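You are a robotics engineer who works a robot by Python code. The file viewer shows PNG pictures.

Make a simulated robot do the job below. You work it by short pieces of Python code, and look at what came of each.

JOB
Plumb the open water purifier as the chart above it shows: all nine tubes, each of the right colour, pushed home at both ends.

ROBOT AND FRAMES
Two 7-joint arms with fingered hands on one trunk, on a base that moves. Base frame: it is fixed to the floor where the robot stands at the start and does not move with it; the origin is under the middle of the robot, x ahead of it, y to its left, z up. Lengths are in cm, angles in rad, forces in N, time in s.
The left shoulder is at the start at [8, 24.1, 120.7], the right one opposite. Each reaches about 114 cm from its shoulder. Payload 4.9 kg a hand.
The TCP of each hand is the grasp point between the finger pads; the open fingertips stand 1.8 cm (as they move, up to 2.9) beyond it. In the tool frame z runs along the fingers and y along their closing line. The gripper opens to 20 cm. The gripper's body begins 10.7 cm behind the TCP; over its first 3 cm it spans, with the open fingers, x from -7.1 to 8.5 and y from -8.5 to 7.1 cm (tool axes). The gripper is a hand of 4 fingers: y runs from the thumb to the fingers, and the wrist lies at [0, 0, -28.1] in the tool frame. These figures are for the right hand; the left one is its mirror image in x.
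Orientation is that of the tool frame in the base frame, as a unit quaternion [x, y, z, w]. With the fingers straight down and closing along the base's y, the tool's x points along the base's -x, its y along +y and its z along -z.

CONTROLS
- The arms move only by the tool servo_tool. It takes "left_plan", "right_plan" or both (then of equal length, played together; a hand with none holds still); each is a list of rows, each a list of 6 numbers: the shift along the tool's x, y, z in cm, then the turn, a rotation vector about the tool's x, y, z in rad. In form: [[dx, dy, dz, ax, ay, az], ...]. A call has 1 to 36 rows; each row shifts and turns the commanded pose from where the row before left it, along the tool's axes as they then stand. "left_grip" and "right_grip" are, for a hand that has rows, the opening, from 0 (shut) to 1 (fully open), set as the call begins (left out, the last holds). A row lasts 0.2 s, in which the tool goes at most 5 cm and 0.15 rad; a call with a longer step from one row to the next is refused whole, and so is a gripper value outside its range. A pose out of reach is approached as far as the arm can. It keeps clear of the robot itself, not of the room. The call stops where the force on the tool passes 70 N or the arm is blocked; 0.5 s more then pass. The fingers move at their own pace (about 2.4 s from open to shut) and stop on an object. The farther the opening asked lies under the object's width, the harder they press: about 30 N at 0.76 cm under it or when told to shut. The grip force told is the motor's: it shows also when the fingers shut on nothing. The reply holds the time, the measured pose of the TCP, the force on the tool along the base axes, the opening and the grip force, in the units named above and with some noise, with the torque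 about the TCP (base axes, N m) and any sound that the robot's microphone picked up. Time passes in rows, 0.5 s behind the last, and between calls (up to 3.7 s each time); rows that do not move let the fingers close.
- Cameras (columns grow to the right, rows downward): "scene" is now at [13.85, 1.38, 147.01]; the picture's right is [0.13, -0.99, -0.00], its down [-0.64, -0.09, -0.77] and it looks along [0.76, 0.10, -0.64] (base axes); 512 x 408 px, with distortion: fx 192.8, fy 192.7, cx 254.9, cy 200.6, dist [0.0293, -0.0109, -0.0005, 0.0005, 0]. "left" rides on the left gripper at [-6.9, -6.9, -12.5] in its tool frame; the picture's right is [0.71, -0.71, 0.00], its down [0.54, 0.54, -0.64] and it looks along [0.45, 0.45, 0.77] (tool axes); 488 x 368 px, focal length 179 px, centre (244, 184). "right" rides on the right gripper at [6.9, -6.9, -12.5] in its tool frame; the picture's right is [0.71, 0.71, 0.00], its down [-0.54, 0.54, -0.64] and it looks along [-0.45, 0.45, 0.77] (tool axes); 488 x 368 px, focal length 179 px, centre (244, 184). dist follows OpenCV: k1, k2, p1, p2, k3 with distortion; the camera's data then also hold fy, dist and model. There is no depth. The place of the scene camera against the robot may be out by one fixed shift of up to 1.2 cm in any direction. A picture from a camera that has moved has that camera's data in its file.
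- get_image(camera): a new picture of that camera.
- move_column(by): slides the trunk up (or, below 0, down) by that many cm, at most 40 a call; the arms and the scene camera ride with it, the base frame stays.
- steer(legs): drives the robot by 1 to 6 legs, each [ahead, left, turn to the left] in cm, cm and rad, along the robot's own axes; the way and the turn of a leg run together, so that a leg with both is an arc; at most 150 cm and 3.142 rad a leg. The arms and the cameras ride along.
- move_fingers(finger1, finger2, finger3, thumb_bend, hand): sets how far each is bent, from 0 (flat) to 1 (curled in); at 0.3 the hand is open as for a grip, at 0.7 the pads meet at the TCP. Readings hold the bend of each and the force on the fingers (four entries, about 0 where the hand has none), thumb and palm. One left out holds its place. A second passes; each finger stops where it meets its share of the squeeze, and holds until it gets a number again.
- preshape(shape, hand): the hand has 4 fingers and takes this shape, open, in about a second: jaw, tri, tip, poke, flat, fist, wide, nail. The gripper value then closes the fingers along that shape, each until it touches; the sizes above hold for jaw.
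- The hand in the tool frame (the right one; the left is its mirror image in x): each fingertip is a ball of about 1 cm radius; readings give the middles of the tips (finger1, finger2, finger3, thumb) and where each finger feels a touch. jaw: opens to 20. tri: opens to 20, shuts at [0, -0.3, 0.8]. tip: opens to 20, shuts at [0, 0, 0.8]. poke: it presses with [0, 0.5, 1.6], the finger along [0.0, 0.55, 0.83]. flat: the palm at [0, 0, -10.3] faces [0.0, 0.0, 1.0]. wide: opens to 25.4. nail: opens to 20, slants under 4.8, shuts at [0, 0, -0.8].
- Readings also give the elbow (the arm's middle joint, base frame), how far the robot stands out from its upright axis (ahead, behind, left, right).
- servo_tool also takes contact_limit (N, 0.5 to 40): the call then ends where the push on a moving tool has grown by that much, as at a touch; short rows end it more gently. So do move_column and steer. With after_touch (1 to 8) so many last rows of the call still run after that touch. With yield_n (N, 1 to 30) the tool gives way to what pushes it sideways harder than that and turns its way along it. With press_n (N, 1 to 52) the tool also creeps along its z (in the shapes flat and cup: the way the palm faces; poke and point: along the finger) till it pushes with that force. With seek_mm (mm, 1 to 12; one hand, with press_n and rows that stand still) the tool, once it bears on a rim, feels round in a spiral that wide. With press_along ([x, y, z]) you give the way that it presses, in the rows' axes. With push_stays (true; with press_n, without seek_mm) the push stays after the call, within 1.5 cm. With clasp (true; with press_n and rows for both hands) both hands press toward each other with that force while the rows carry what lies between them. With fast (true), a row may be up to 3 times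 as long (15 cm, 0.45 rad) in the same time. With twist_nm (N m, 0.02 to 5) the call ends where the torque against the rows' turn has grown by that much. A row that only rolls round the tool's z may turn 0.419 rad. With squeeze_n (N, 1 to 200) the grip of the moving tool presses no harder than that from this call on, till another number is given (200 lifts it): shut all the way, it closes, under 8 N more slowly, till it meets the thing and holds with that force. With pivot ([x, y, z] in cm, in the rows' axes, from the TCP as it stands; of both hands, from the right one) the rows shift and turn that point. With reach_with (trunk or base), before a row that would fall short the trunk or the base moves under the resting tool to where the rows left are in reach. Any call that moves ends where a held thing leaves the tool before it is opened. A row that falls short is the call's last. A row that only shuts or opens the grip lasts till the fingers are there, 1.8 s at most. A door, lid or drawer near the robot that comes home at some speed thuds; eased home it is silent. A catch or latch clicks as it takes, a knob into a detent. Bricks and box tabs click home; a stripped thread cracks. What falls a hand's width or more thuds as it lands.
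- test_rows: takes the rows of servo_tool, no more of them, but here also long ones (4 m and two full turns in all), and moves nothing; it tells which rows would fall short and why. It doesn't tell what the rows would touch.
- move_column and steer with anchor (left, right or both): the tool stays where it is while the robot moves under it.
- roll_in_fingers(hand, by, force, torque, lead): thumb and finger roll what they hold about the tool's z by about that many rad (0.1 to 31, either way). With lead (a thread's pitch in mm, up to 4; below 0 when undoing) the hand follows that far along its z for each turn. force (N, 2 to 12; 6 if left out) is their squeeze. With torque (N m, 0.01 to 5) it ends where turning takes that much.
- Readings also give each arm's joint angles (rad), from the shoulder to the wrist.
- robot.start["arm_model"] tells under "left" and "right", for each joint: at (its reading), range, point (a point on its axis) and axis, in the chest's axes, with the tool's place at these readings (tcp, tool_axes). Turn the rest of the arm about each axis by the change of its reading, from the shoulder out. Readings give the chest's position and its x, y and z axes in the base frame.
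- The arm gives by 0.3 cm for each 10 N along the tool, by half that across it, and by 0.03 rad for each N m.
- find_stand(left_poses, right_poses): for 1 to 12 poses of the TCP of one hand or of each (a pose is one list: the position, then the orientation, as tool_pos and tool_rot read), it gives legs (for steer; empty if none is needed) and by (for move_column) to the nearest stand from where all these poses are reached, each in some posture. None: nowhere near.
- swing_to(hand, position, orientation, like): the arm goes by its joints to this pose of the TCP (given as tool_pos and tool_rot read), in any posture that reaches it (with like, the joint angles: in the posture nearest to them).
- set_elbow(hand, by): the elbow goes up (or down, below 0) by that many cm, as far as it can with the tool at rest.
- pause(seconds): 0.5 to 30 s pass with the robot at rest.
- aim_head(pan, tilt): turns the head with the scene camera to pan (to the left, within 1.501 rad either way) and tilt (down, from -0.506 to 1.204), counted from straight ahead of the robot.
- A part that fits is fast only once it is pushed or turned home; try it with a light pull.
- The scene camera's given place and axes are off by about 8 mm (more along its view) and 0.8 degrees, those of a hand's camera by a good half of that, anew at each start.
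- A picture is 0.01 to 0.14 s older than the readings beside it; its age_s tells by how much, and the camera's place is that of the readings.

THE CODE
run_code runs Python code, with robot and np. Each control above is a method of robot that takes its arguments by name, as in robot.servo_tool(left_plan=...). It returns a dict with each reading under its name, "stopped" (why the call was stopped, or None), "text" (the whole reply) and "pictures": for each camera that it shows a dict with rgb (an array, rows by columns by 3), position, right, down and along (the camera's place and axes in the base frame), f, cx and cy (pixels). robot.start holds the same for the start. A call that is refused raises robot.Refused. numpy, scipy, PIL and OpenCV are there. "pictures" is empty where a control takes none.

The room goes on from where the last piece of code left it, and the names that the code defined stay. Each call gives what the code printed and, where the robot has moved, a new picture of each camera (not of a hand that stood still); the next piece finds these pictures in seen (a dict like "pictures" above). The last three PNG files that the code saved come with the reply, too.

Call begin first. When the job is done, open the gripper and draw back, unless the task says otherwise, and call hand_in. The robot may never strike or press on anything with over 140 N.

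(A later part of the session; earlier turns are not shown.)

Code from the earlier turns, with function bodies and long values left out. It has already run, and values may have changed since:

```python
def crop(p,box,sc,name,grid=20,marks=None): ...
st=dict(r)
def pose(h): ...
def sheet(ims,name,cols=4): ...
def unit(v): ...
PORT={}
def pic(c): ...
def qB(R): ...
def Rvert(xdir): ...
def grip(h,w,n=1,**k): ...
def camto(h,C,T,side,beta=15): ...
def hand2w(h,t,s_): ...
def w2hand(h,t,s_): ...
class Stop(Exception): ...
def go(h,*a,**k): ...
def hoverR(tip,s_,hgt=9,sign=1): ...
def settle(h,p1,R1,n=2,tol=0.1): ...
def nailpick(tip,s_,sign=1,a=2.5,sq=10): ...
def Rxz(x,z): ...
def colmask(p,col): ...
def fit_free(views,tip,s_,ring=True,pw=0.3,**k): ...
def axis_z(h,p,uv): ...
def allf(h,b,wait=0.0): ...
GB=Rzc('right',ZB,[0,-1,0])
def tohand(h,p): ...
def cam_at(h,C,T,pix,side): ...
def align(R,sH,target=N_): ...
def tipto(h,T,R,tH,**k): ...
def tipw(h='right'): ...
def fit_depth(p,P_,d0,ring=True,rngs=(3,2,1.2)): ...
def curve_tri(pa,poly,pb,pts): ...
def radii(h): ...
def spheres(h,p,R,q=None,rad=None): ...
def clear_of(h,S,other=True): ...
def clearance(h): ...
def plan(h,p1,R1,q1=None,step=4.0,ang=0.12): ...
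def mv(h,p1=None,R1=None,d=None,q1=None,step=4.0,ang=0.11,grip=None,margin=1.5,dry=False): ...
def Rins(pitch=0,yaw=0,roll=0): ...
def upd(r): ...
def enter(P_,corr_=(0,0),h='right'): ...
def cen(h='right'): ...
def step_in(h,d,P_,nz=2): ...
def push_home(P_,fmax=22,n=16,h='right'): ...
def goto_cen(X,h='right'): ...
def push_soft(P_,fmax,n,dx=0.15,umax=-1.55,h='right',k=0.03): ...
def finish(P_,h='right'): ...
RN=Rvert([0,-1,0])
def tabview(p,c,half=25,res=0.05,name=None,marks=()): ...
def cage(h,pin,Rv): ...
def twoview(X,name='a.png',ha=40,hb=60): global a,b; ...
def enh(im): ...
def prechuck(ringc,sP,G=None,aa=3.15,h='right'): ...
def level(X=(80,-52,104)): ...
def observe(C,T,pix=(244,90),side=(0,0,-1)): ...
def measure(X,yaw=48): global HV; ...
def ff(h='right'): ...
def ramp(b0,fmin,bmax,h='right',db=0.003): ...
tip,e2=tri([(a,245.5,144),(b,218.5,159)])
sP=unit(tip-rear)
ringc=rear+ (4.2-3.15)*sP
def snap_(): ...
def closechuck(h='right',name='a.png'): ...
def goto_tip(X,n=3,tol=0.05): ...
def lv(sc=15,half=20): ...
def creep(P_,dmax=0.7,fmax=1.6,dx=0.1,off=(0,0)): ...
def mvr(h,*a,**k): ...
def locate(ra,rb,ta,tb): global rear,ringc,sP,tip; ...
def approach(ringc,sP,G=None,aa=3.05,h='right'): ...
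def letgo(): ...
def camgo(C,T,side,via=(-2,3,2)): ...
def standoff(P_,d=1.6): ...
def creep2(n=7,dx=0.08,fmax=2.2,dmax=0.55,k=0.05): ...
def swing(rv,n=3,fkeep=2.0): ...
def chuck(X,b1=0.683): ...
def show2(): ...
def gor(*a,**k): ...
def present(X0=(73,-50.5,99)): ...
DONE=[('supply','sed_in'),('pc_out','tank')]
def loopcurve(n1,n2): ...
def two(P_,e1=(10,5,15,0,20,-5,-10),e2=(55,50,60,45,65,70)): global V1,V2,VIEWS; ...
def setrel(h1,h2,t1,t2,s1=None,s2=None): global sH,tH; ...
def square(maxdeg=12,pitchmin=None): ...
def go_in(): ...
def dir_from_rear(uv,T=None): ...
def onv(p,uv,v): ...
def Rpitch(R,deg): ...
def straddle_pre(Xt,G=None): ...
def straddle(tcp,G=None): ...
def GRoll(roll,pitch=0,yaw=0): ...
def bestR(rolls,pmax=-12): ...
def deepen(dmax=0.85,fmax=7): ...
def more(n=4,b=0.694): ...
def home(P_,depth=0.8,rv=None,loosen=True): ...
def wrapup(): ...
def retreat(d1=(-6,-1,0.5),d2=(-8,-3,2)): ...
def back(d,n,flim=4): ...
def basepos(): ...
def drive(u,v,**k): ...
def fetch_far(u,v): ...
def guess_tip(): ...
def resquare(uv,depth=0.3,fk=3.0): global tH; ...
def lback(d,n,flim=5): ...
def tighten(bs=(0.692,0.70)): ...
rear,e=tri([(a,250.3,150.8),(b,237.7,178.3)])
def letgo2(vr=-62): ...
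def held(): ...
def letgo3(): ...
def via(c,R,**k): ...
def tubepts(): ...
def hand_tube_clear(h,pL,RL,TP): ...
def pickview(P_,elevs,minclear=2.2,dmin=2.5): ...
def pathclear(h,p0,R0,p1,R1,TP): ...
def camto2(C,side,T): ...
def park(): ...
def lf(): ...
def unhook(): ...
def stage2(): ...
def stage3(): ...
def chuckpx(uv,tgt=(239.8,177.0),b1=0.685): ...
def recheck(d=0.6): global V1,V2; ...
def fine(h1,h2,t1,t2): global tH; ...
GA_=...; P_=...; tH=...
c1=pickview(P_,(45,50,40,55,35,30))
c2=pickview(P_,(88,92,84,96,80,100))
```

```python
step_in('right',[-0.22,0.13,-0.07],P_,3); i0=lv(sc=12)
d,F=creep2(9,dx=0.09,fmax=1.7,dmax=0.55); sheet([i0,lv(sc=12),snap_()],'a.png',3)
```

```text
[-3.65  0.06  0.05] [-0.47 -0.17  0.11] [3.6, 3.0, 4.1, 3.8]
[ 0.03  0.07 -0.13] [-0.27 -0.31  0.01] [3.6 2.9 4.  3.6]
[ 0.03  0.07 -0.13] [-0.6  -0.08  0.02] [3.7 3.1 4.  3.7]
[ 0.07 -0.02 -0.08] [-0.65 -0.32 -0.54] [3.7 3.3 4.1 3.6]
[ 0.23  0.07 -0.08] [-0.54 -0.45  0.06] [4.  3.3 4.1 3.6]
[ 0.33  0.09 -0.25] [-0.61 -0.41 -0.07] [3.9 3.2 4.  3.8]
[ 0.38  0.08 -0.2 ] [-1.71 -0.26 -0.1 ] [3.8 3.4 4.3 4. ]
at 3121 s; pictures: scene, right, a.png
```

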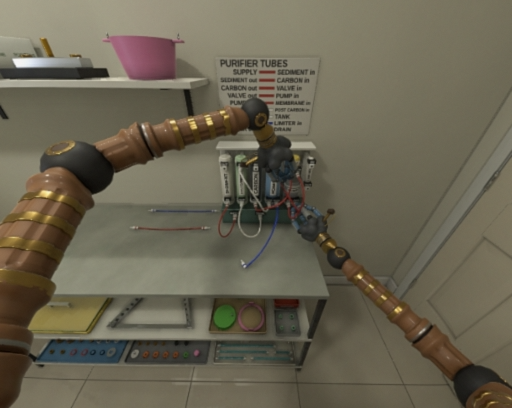

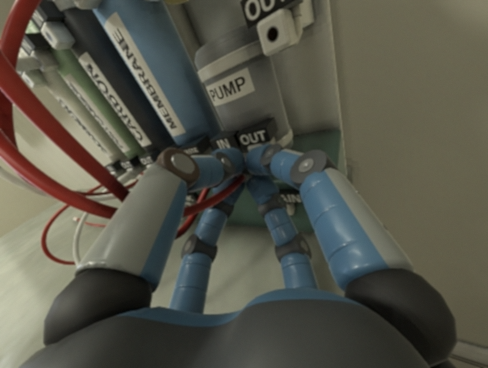

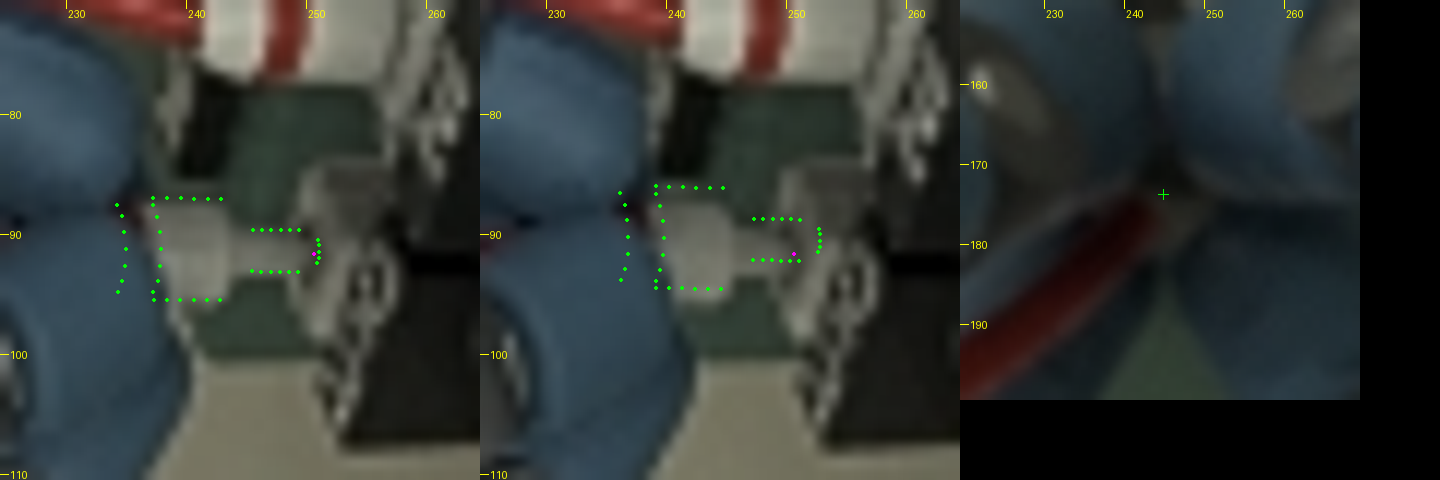

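```python
stage2()
```

```text
[ 0.47  0.01 -0.27] [-3.28  0.39 -0.11] [3.8 3.3 4.5 4.2]
0.692 [3.3 3.6 3.3 3.6] [1.36 1.54 1.53 1.39] [-1.03 -0.86  0.47] [ 0.44 -0.05 -0.14]
0.7 [10.8 12.   7.9 18.7] [1.33 1.53 1.49 1.14] [-4.62 -1.74  0.41] [ 0.39 -0.04 -0.16]
[ 0.39 -0.07 -0.14] [-5.87 -0.89 -0.28] [10.6 12.4  8.2 18.3]
[ 0.41 -0.07 -0.18] [-8.25 -1.01  0.34] [11.1 12.1  8.4 19.6]
[ 0.46 -0.05 -0.19] [-10.89  -1.67   0.37] [11.6 12.3  8.5 20.8]
[] [-3.16 -0.05 -0.14]
at 3128 s; pictures: scene, right, a.png
```

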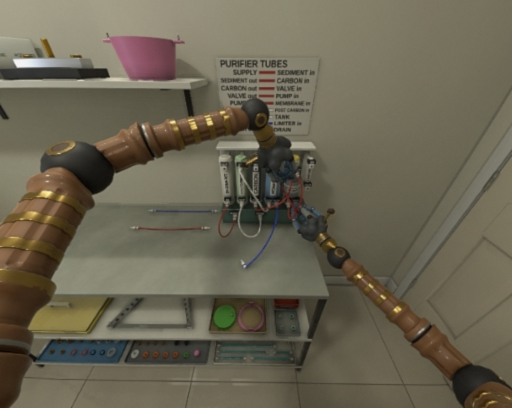

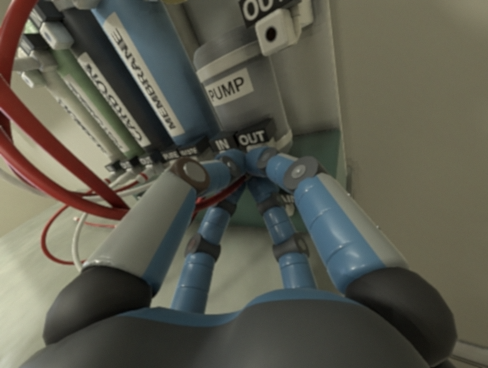

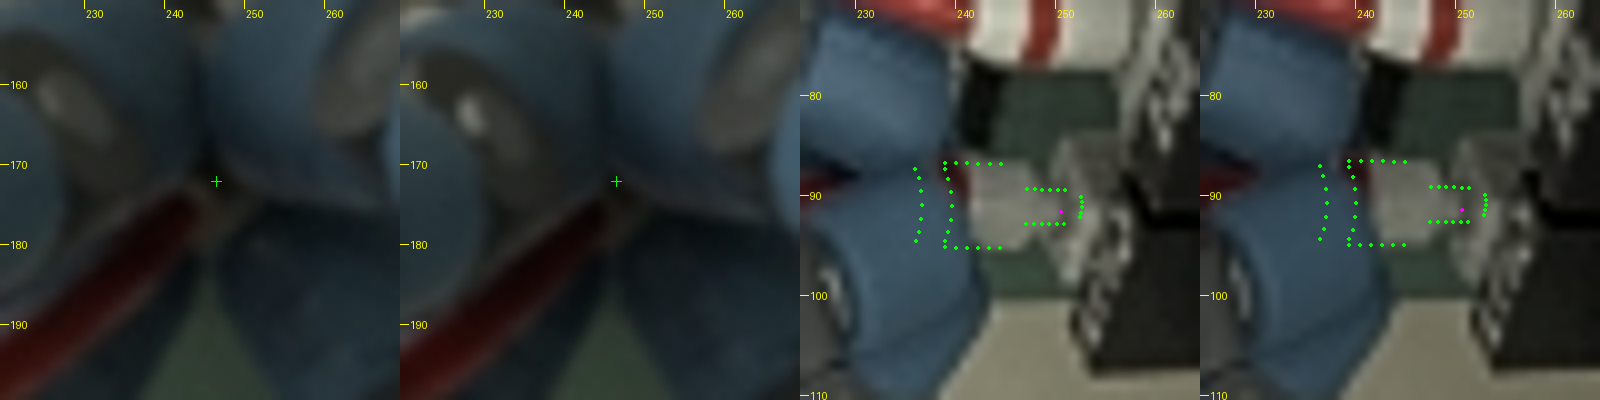

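```python
stage3()
```

```text
[-3.1  -0.01 -0.12] [-13.63  -0.98   0.23] [11.3, 12.9, 9.2, 21.1]
[-3.05 -0.   -0.01] [-15.34  -1.52  -0.12] [11.7, 13.6, 9.6, 21.6]
[-2.86 -0.01 -0.06] [-17.72  -1.62   1.49] [11.8, 13.5, 9.9, 23.1]
heard snap
[-2.48 -0.11 -0.04] [-13.07  -0.69  -0.1 ] [10.7, 13.2, 9.6, 20.6]
['snap']
[-2.51 -0.11 -0.04] [-4.11  0.13 -0.02] [9.7, 12.2, 8.5, 18.4]
[-2.65 -0.09 -0.04] [-0.83  1.23 -0.49] [8.9, 11.5, 8.4, 17.1]
[-2.68 -0.11 -0.07] [1.77 1.46 0.9 ] [9.3, 10.7, 7.5, 16.9]
[-2.71 -0.1  -0.09] [4.01 1.16 0.61] [9.0, 9.9, 6.9, 15.7]
pull 4.009417082723548 moved -0.23276893452145941
held True
fit (np.float64(30.929222727930824), np.float64(1.5000000000000007))
True
at 3140 s; pictures: scene, right, a.png, b.png
```

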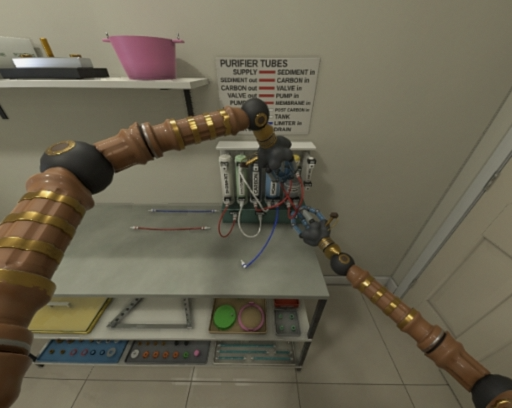

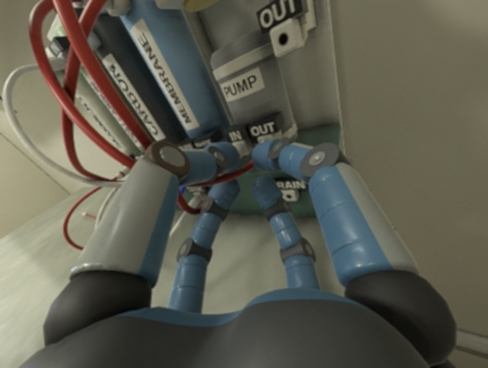

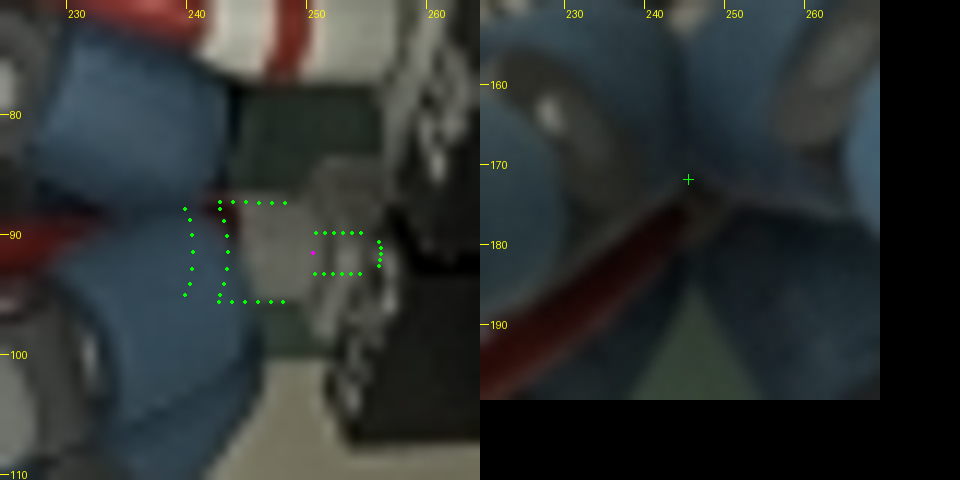

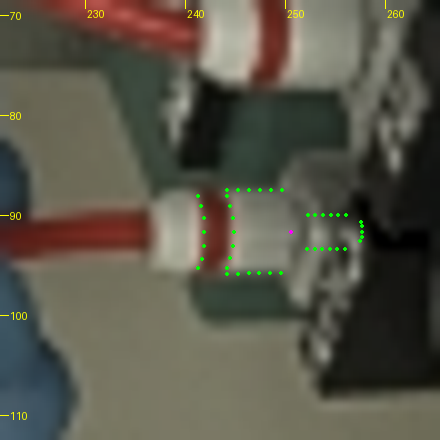

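```python
DONE.append(('m_in','p_out')); EXTRA=[]
lback([-3,2,6],2)
grip('right',4.5,3); back([-5,-3,0],5); back([-6,-3,0.5],4)
mvr('left',[78,-50,122],RN,step=3)
mvr('right',[76,-84,99],GRoll(50,25,0)); mvr('right',[72,-84,100],GB); mvr('right',[66,-84,102],GB)
mvr('left',[76,-20,110],RN,step=3); mvr('left',[74,-4,96],RN,step=3)
print(basepos(), st['stands out'], st['right_elbow'], pose('right')[0])
crop(pic('scene'),(200,140,330,280),6,'b.png',grid=20)
```

```text
[ 86.22 -66.83 117.84] [ 0.07 -0.02  0.09]
[ 84.84 -65.72 120.79] [-0.41  0.6   0.28]
[  4.83 -55.24   0.  ] [78.5, 30.0, 71.2, 71.3] [73.72, -98.15, 109.89] [ 65.93 -83.9  102.24]
at 3169 s; pictures: scene, right, left, b.png
```

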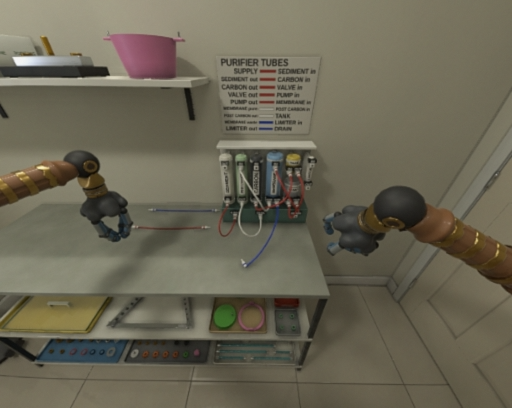

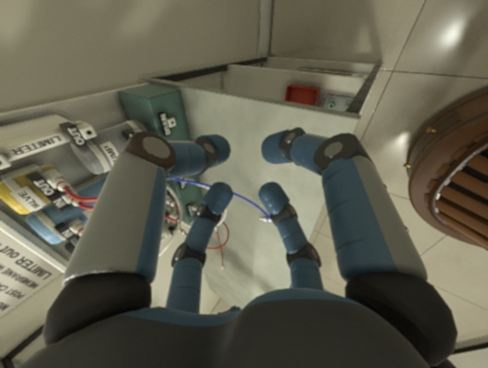

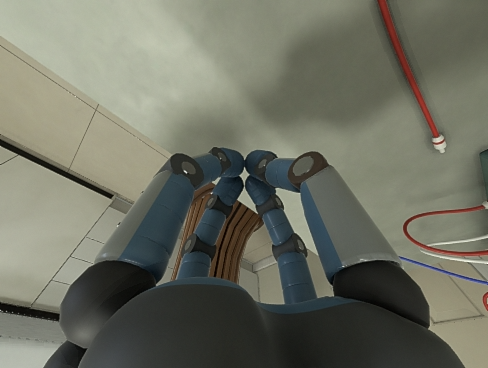

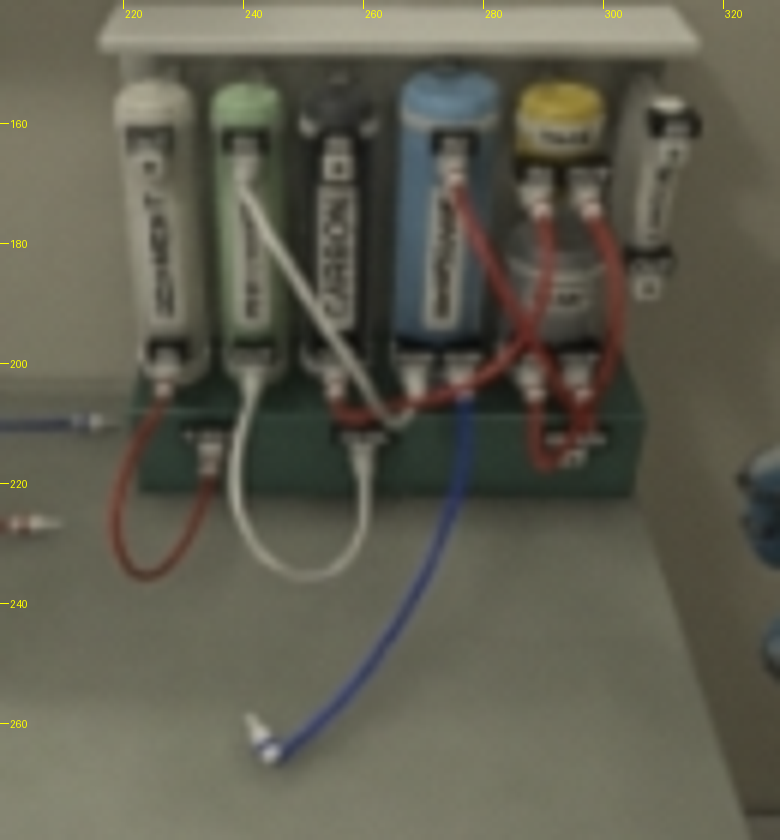

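```python
drive(15,-55.3)
mvr('left',[90,-3,96],RN,step=2)
upd(robot.preshape(shape='nail',hand='left')); grip('left',2.2,3)
tabview(pic('left'),[95,-8],name='a.png',marks=[(94.1,-2)]); mv('left',[94.2,-2,80.3],RN,dry=True)
```

```text
base [ 15.12 -55.69   0.  ] None
[ 0.83  1.68 -2.12  1.08 -1.19  1.16  0.13] {'table': np.float64(-0.1), 'shelf': np.float64(13.8), 'pur': np.float64(21.1), 'wall': np.float64(11.6), 'hand': np.float64(63.0)} None
at 3177 s; pictures: scene, right, left, a.png
```

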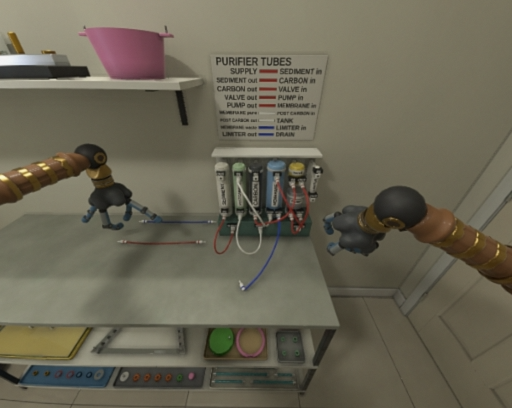

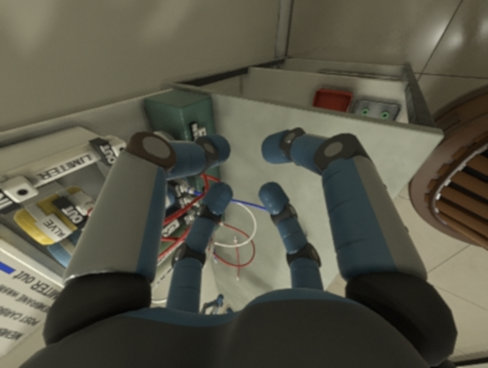

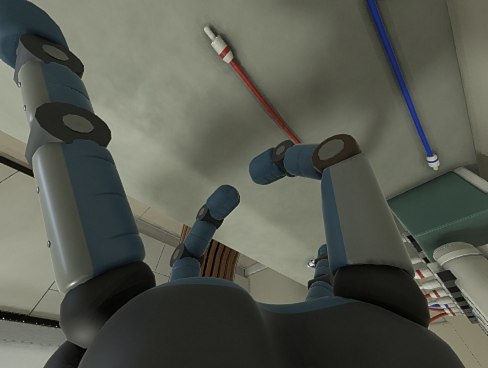

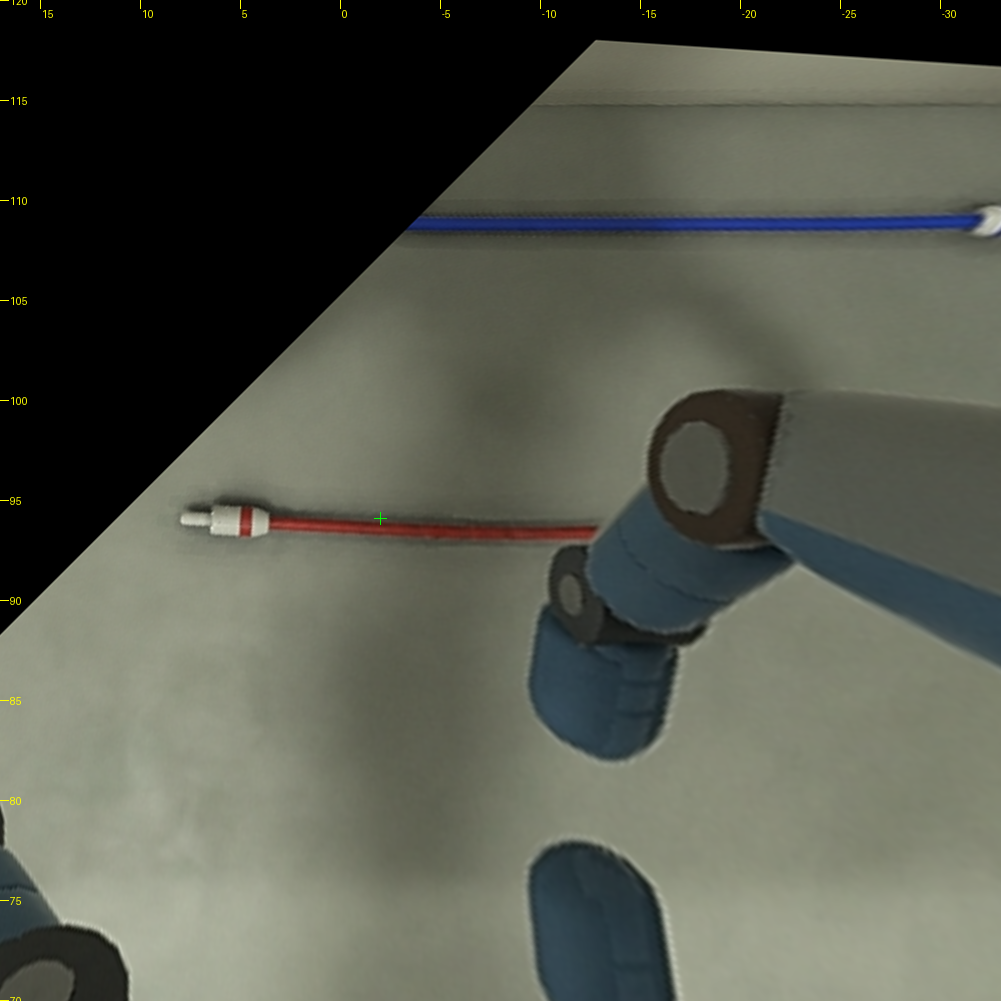

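```python
cage('left',[93.6,-2.0],RN); i0=crop(pic('left'),(120,60,370,260),2,None,grid=40)
mvr('left',[86,-8,97],RN,step=2); i1=crop(pic('left'),(120,60,370,260),2,None,grid=40)
sheet([i0,i1],'b.png',2)
drive(4.8,-55.3)
present(); twoview([72.8,-50,97.5],ha=25,hb=35)
```

```text
[93.61 -2.07 80.11]
[0.0, 0.71, 0.0, 0.6] [[-14.39, 0.0, -1.07], [-0.05, 2.15, -0.81], [14.61, 0.03, -1.42], [0.02, -1.98, -0.81]] [0.0, 1.1, 0.0, 0.1, 1.6, 0.0] 2.22 {'left_touch': [None, [0.06, 2.09, 0.16], None, [0.01, -2.03, 0.13]]}
[93.58 -2.03 80.16]
[0.05, 0.74, 0.0, 0.65] [[-13.68, -0.04, -0.57], [-0.02, 1.0, -0.69], [14.31, 0.06, -1.09], [-0.06, -0.77, -0.69]] [3.0, 0.1, 0.0, 0.0, 0.3, 0.0] 0.0 {'left_touch': [[-13.72, 0.01, 0.15], None, None, None]}
[0.18, 0.74, 0.26, 0.65] [[-12.61, -0.06, 0.22], [-0.02, 1.0, -0.69], [11.6, 0.04, 0.59], [-0.05, -0.85, -0.68]] [0.0, 0.0, 0.1, 0.0, 0.0, 0.0] 0.0 {}
base [  4.56 -55.04  -0.  ] None
at 3207 s; pictures: scene, right, left, b.png, a.png
```

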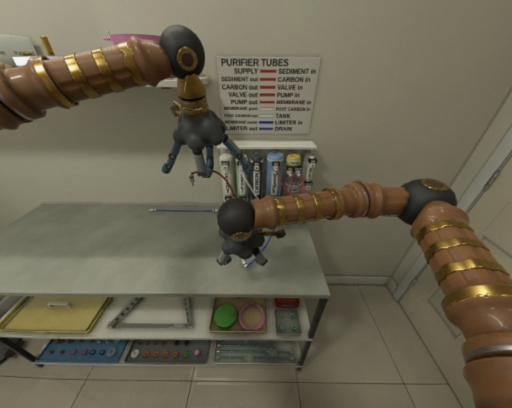

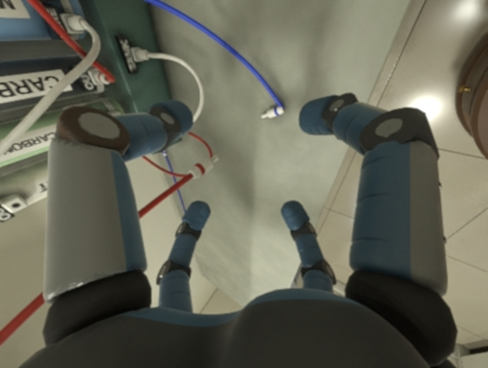

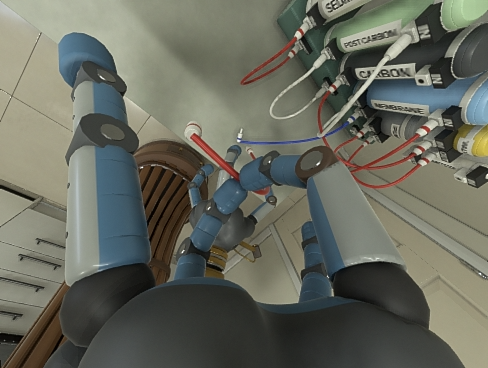

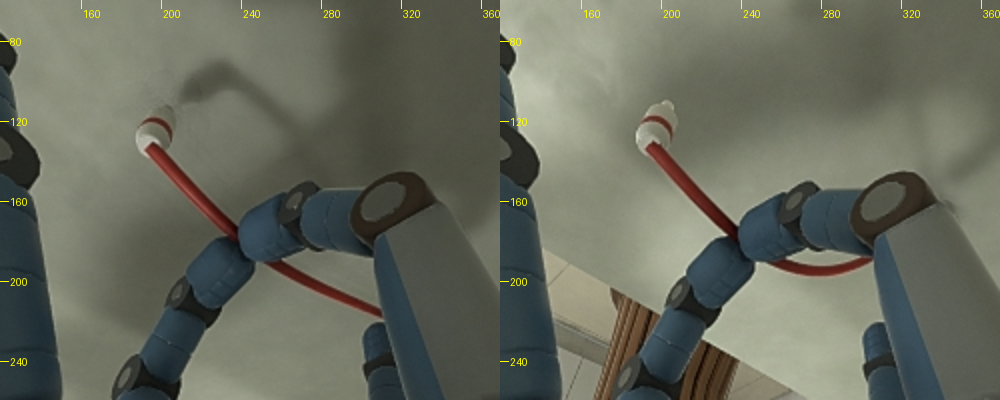

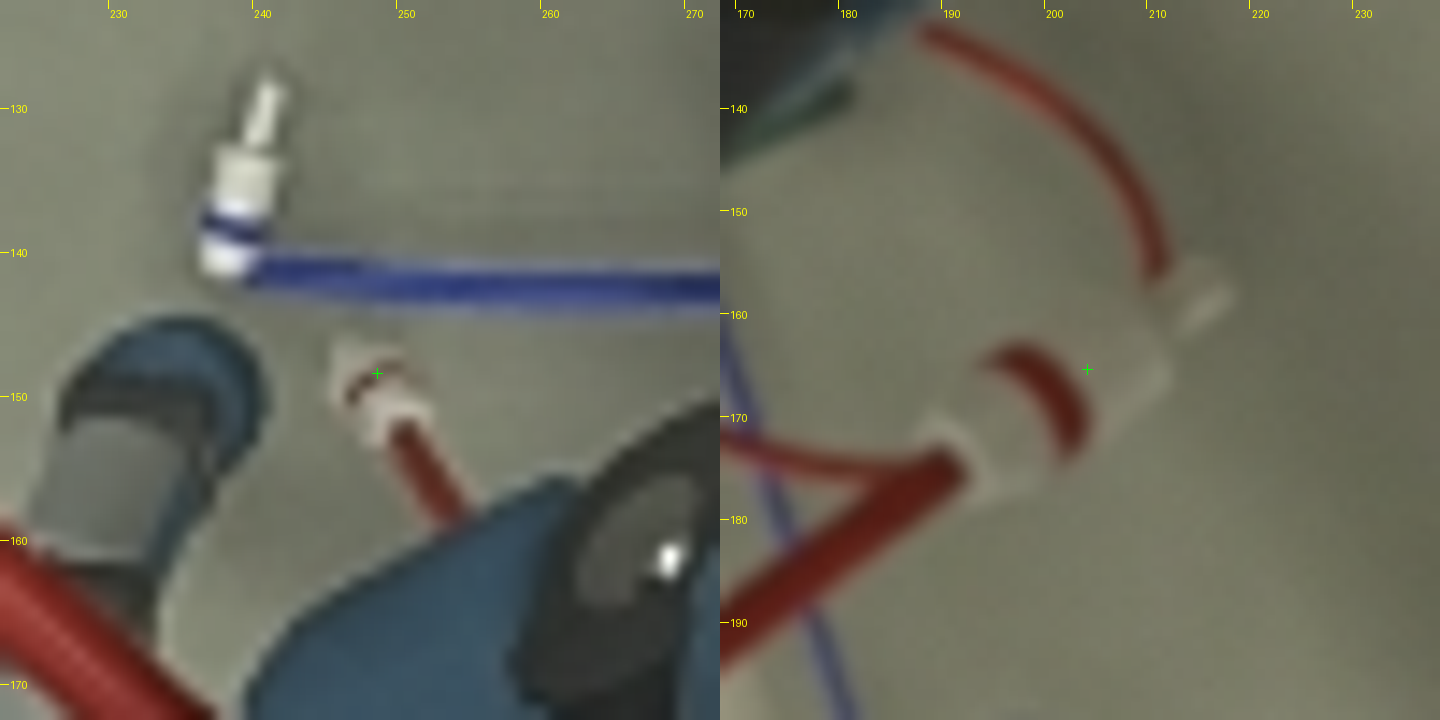

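```python
locate((250.4,152.7),(190.0,175.3),(246.8,147.0),(216.3,157.0))
if abs(np.linalg.norm(rear-tip)-4.2)<0.5: approach(ringc,sP,aa=3.42)
```

```text
[ 72.61 -50.12  99.84] [array([ 0.3, -0. ]), array([0.5, 0.4])] [ 72.57 -50.16  95.54] [array([ 0.1, -0. ]), array([0.1, 0.1])] 4.301436091412865
[-0.01 -0.01 -1.  ] [ 72.6  -50.13  98.79]
[ 72.46 -50.29  99.04]
at 3214 s; pictures: scene, right, b.png, a.png
```

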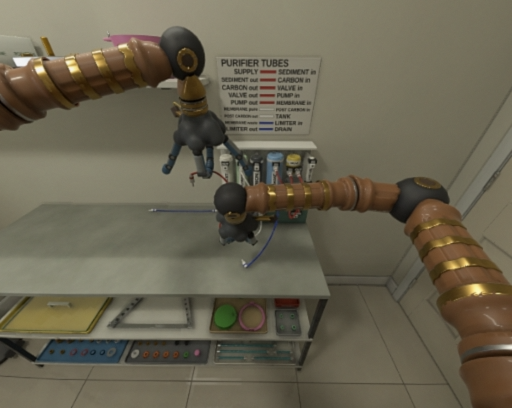

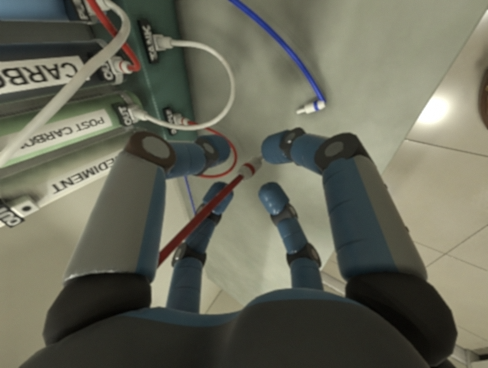

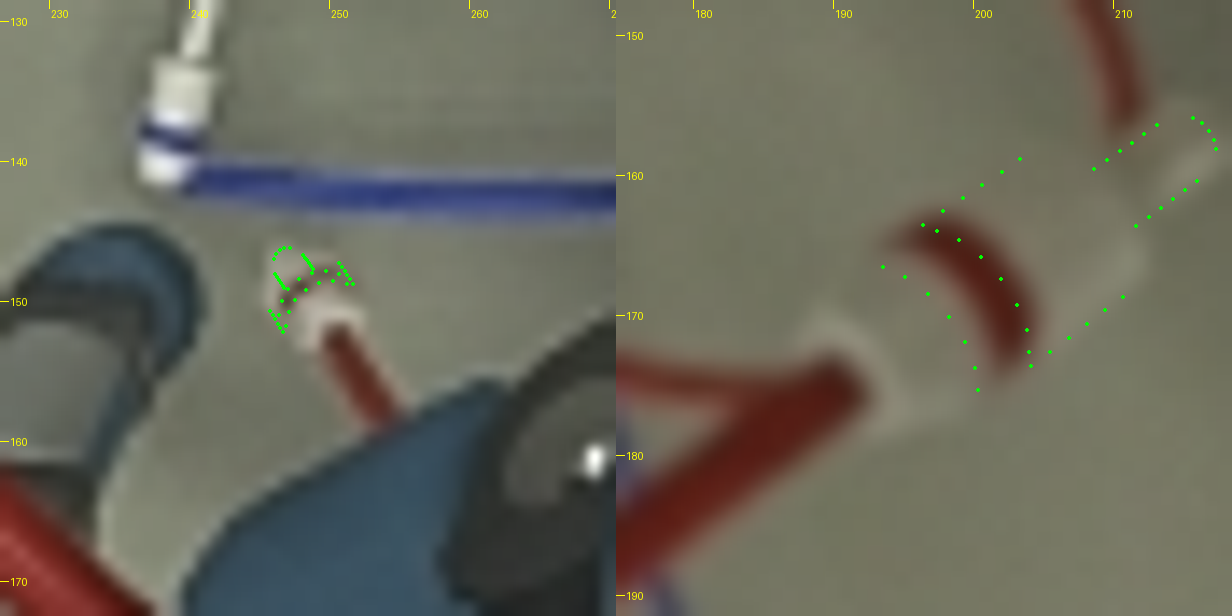

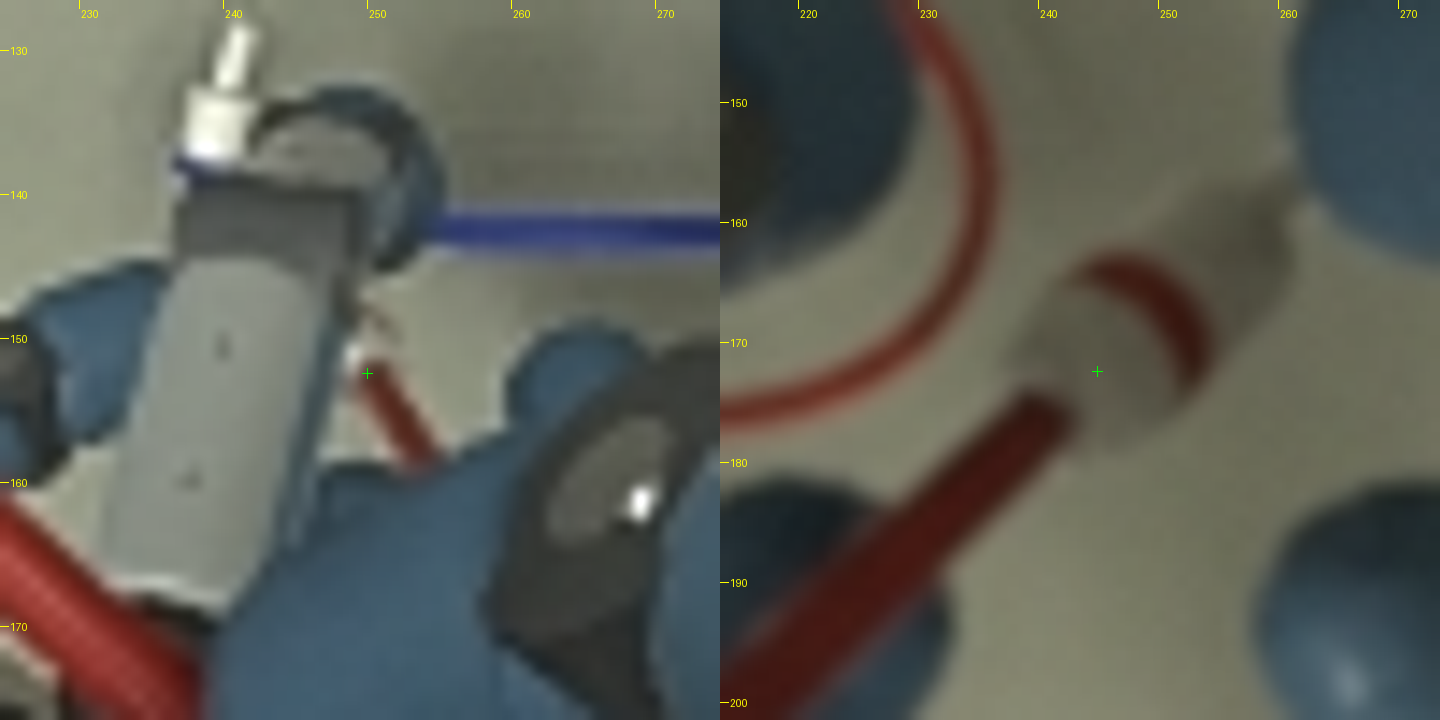

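```python
chuckpx((240.1,176.5))
if ff().min()>1.3:
    letgo3()
    mvr('left',[70,-14,116],RN,step=3)
    via((71,-52,108),GB); via((73,-48,118),GB); via((76,-46,118),GRoll(30,25,0)); via((84,-45,115),GRoll(-20,15,16))
    P_=np.array(PORT['sed_out']); tH=np.array([1.1,0.85,4.35]); sH=unit(tH-np.array([0,0,.85])); GA_=bestR([-25])[0]
    via(P_+[-2.0,0,0]-GA_@(tH-np.array([0,0,.85])),GA_,margin=0.3); print(tipw()-P_)
```

```text
shift [-0.01 -0.04 -0.04]
[3.3 2.9 3.5 3.4] [1.41 1.45 1.46 1.5 ] [[0.72, 0.06, 0.99], [-0.03, 0.62, 1.08], [-0.74, -0.1, 0.78], [-0.08, -0.69, 0.82]]
[3.3 3.  3.5 3.4] [1.41 1.45 1.46 1.5 ] [[0.69, 0.07, 0.95], [-0.07, 0.7, 1.08], [-0.67, -0.08, 0.83], [-0.11, -0.68, 0.83]]
[ 72.46 -50.29  99.04]
right 23.4 [3.2 3.  3.3 3.4]
left 20.8 [3.3 3.1 3.4 3.5]
right 23.5 [3.2 3.  3.3 3.4]
left 21.5 [3.2 3.  3.3 3.4]
right 23.4 [3.2 2.9 3.3 3.3]
left 20.9 [3.3 3.2 3.3 3.4]
right 21.3 [3.3 2.9 3.3 3.5]
left 20.8 [3.3 3.1 3.2 3.3]
[0.68, 0.68, 0.68, 0.67] [[1.41, -0.01, 0.77], [0.04, 1.45, 0.85], [-1.46, 0.06, 0.81], [-0.02, -1.5, 0.7]] [3.2, 3.0, 3.2, 0.1, 3.3, 0.0] 0.58 {'right_touch': [[0.67, 0.16, 1.02], [-0.17, 0.75, 1.08], [-0.83, -0.12, 0.77], [-0.08, -0.71, 0.81]]}
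[ 71.23 -51.96 108.  ] [-0.02 -0.09  0.07] [3.2 2.9 3.1 3.4] [1.35 1.45 1.46 1.5 ]
[ 72.87 -48.16 118.24] [-0.03  0.16 -0.14] [3.1 2.9 3.2 3.3] [1.35 1.45 1.46 1.5 ]
[ 75.98 -45.92 117.83] [-0.09  0.37 -0.56] [3.  2.8 3.  3.4] [1.35 1.45 1.46 1.5 ]
[ 84.01 -45.16 115.04] [-0.17  0.22 -0.19] [3.1 3.  3.3 3.3] [1.35 1.45 1.46 1.5 ]
-25 12.0 [ 0.93  0.31 -0.21] [1. 0. 0.]
[ 91.93 -42.45 112.61] [ 0.05  0.33 -0.41] [3.  2.9 3.3 3.4] [1.35 1.45 1.46 1.5 ]
[-2.04  0.1   0.01]
at 3265 s; pictures: scene, right, left, a.png, b.png
```

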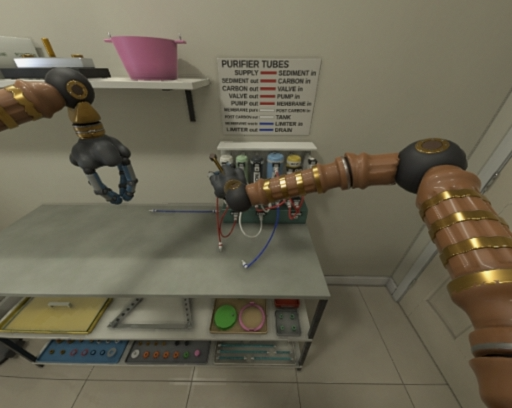

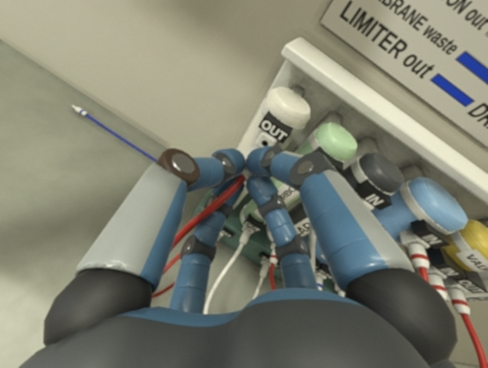

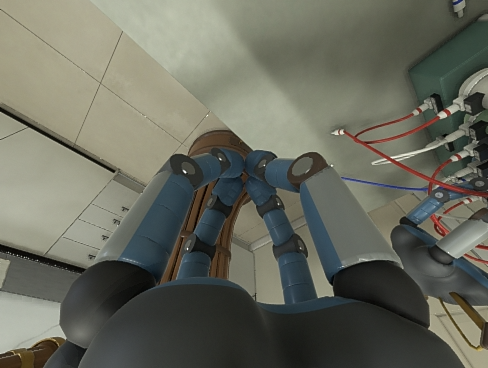

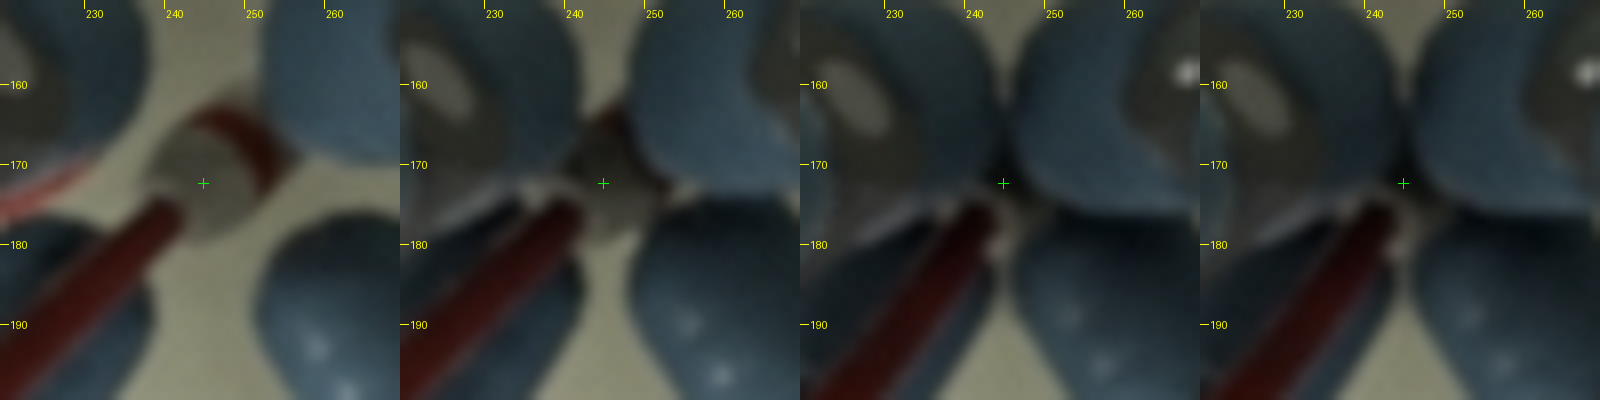

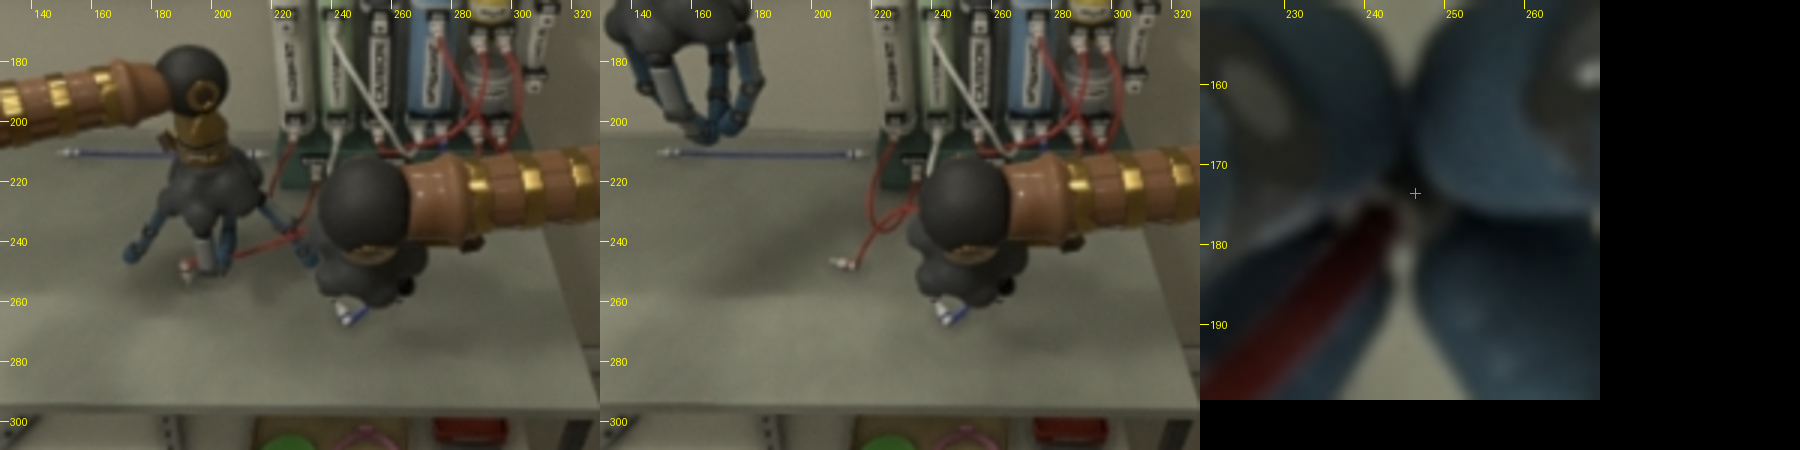

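```python
EXTRA=[np.linspace([88,-41,111],[84,-41,100],8),np.linspace([84,-41,100],[82,-42,82],10)]
two(P_,e1=(5,0,10,-5,-10),e2=(55,50,60,45,65,70,40))
```

```text
view (5, 20, 26, 0, np.float64(7.0)) [ 93.25 -32.33 120.35]
view (55, 20, 26, 0.4, np.float64(7.6)) [ 90.92 -41.99 124.5 ]
[0.68, 0.68, 0.68, 0.67] [[1.35, 0.08, 0.77], [0.04, 1.45, 0.85], [-1.46, 0.06, 0.81], [-0.02, -1.5, 0.7]] [3.0, 3.0, 3.3, 0.0, 3.4, 0.0] 0.58 {'right_touch': [[0.69, 0.14, 1.03], [-0.1, 0.68, 0.96], [-0.81, -0.05, 0.88], [-0.16, -0.67, 0.72]]}
at 3274 s; pictures: scene, left, a.png
```

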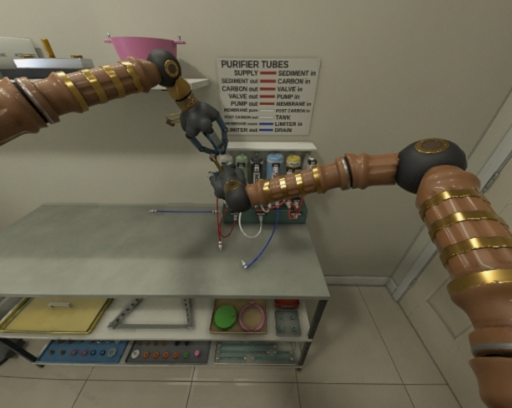

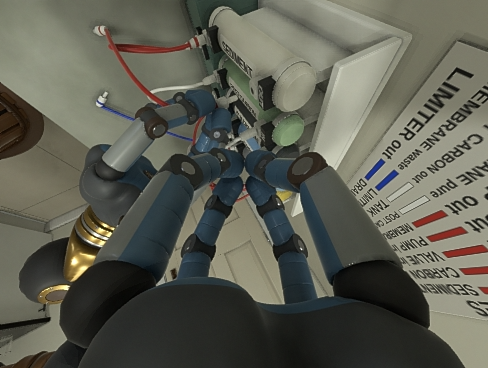

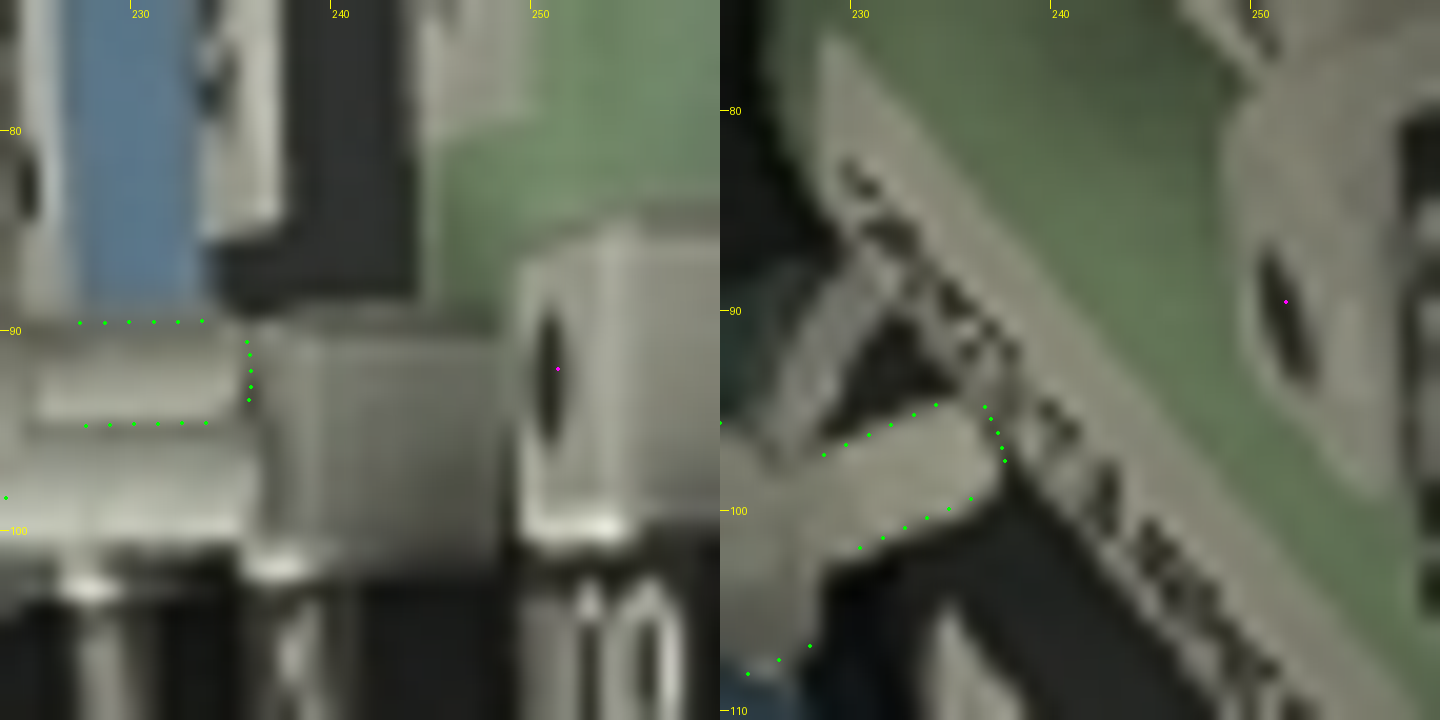

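```python
setrel((250.95,92.1),(251.75,90.5),(234.9,91.9),(236.25,96.85),(224.7,91.9),(226.8,100.5))
square(); go_in()
```

```text
hole [-0.02 -0.11  0.01] [array([-0., -0.]), array([ 0., -0.])] tip-hole [-2.22  0.02 -0.05] [array([-0.1, -0. ]), array([ 0.1, -0. ])] model [-2.16 -0.05 -0.01]
dir [ 1.   -0.04  0.01] [array([0., 0.]), array([-0.,  0.])] by centre [ 1.    0.02 -0.02]
[1.03 0.78 4.32] [0.3  0.24 0.93] [ 1.   -0.01 -0.  ]
tip [-0.47  0.11  0.02]
[-0.26  0.04  0.04] [ 0.19 -0.13 -0.38] [3.  2.8 3.2 3.4]
[-0.22  0.03  0.02] [-0.26 -0.12 -0.25] [3.1 2.9 3.2 3.3]
[-0.21  0.03  0.02] [ 0.05 -0.1  -0.49] [3.1 2.9 3.4 3.3]
[-0.04 -0.08 -0.03] [-0.12 -0.11 -0.34] [3.  2.9 3.3 3.3]
[ 0.18 -0.04 -0.09] [-0.    0.02 -0.02] [3.  2.9 3.3 3.3]
[ 0.18 -0.04 -0.1 ] [-0.23  0.01 -0.1 ] [3.  2.9 3.3 3.3]
[ 0.09 -0.02  0.01] [-2.09  0.26 -0.47] [2.9 3.2 3.7 3.9]
at 3283 s; pictures: scene, right, a.png
```

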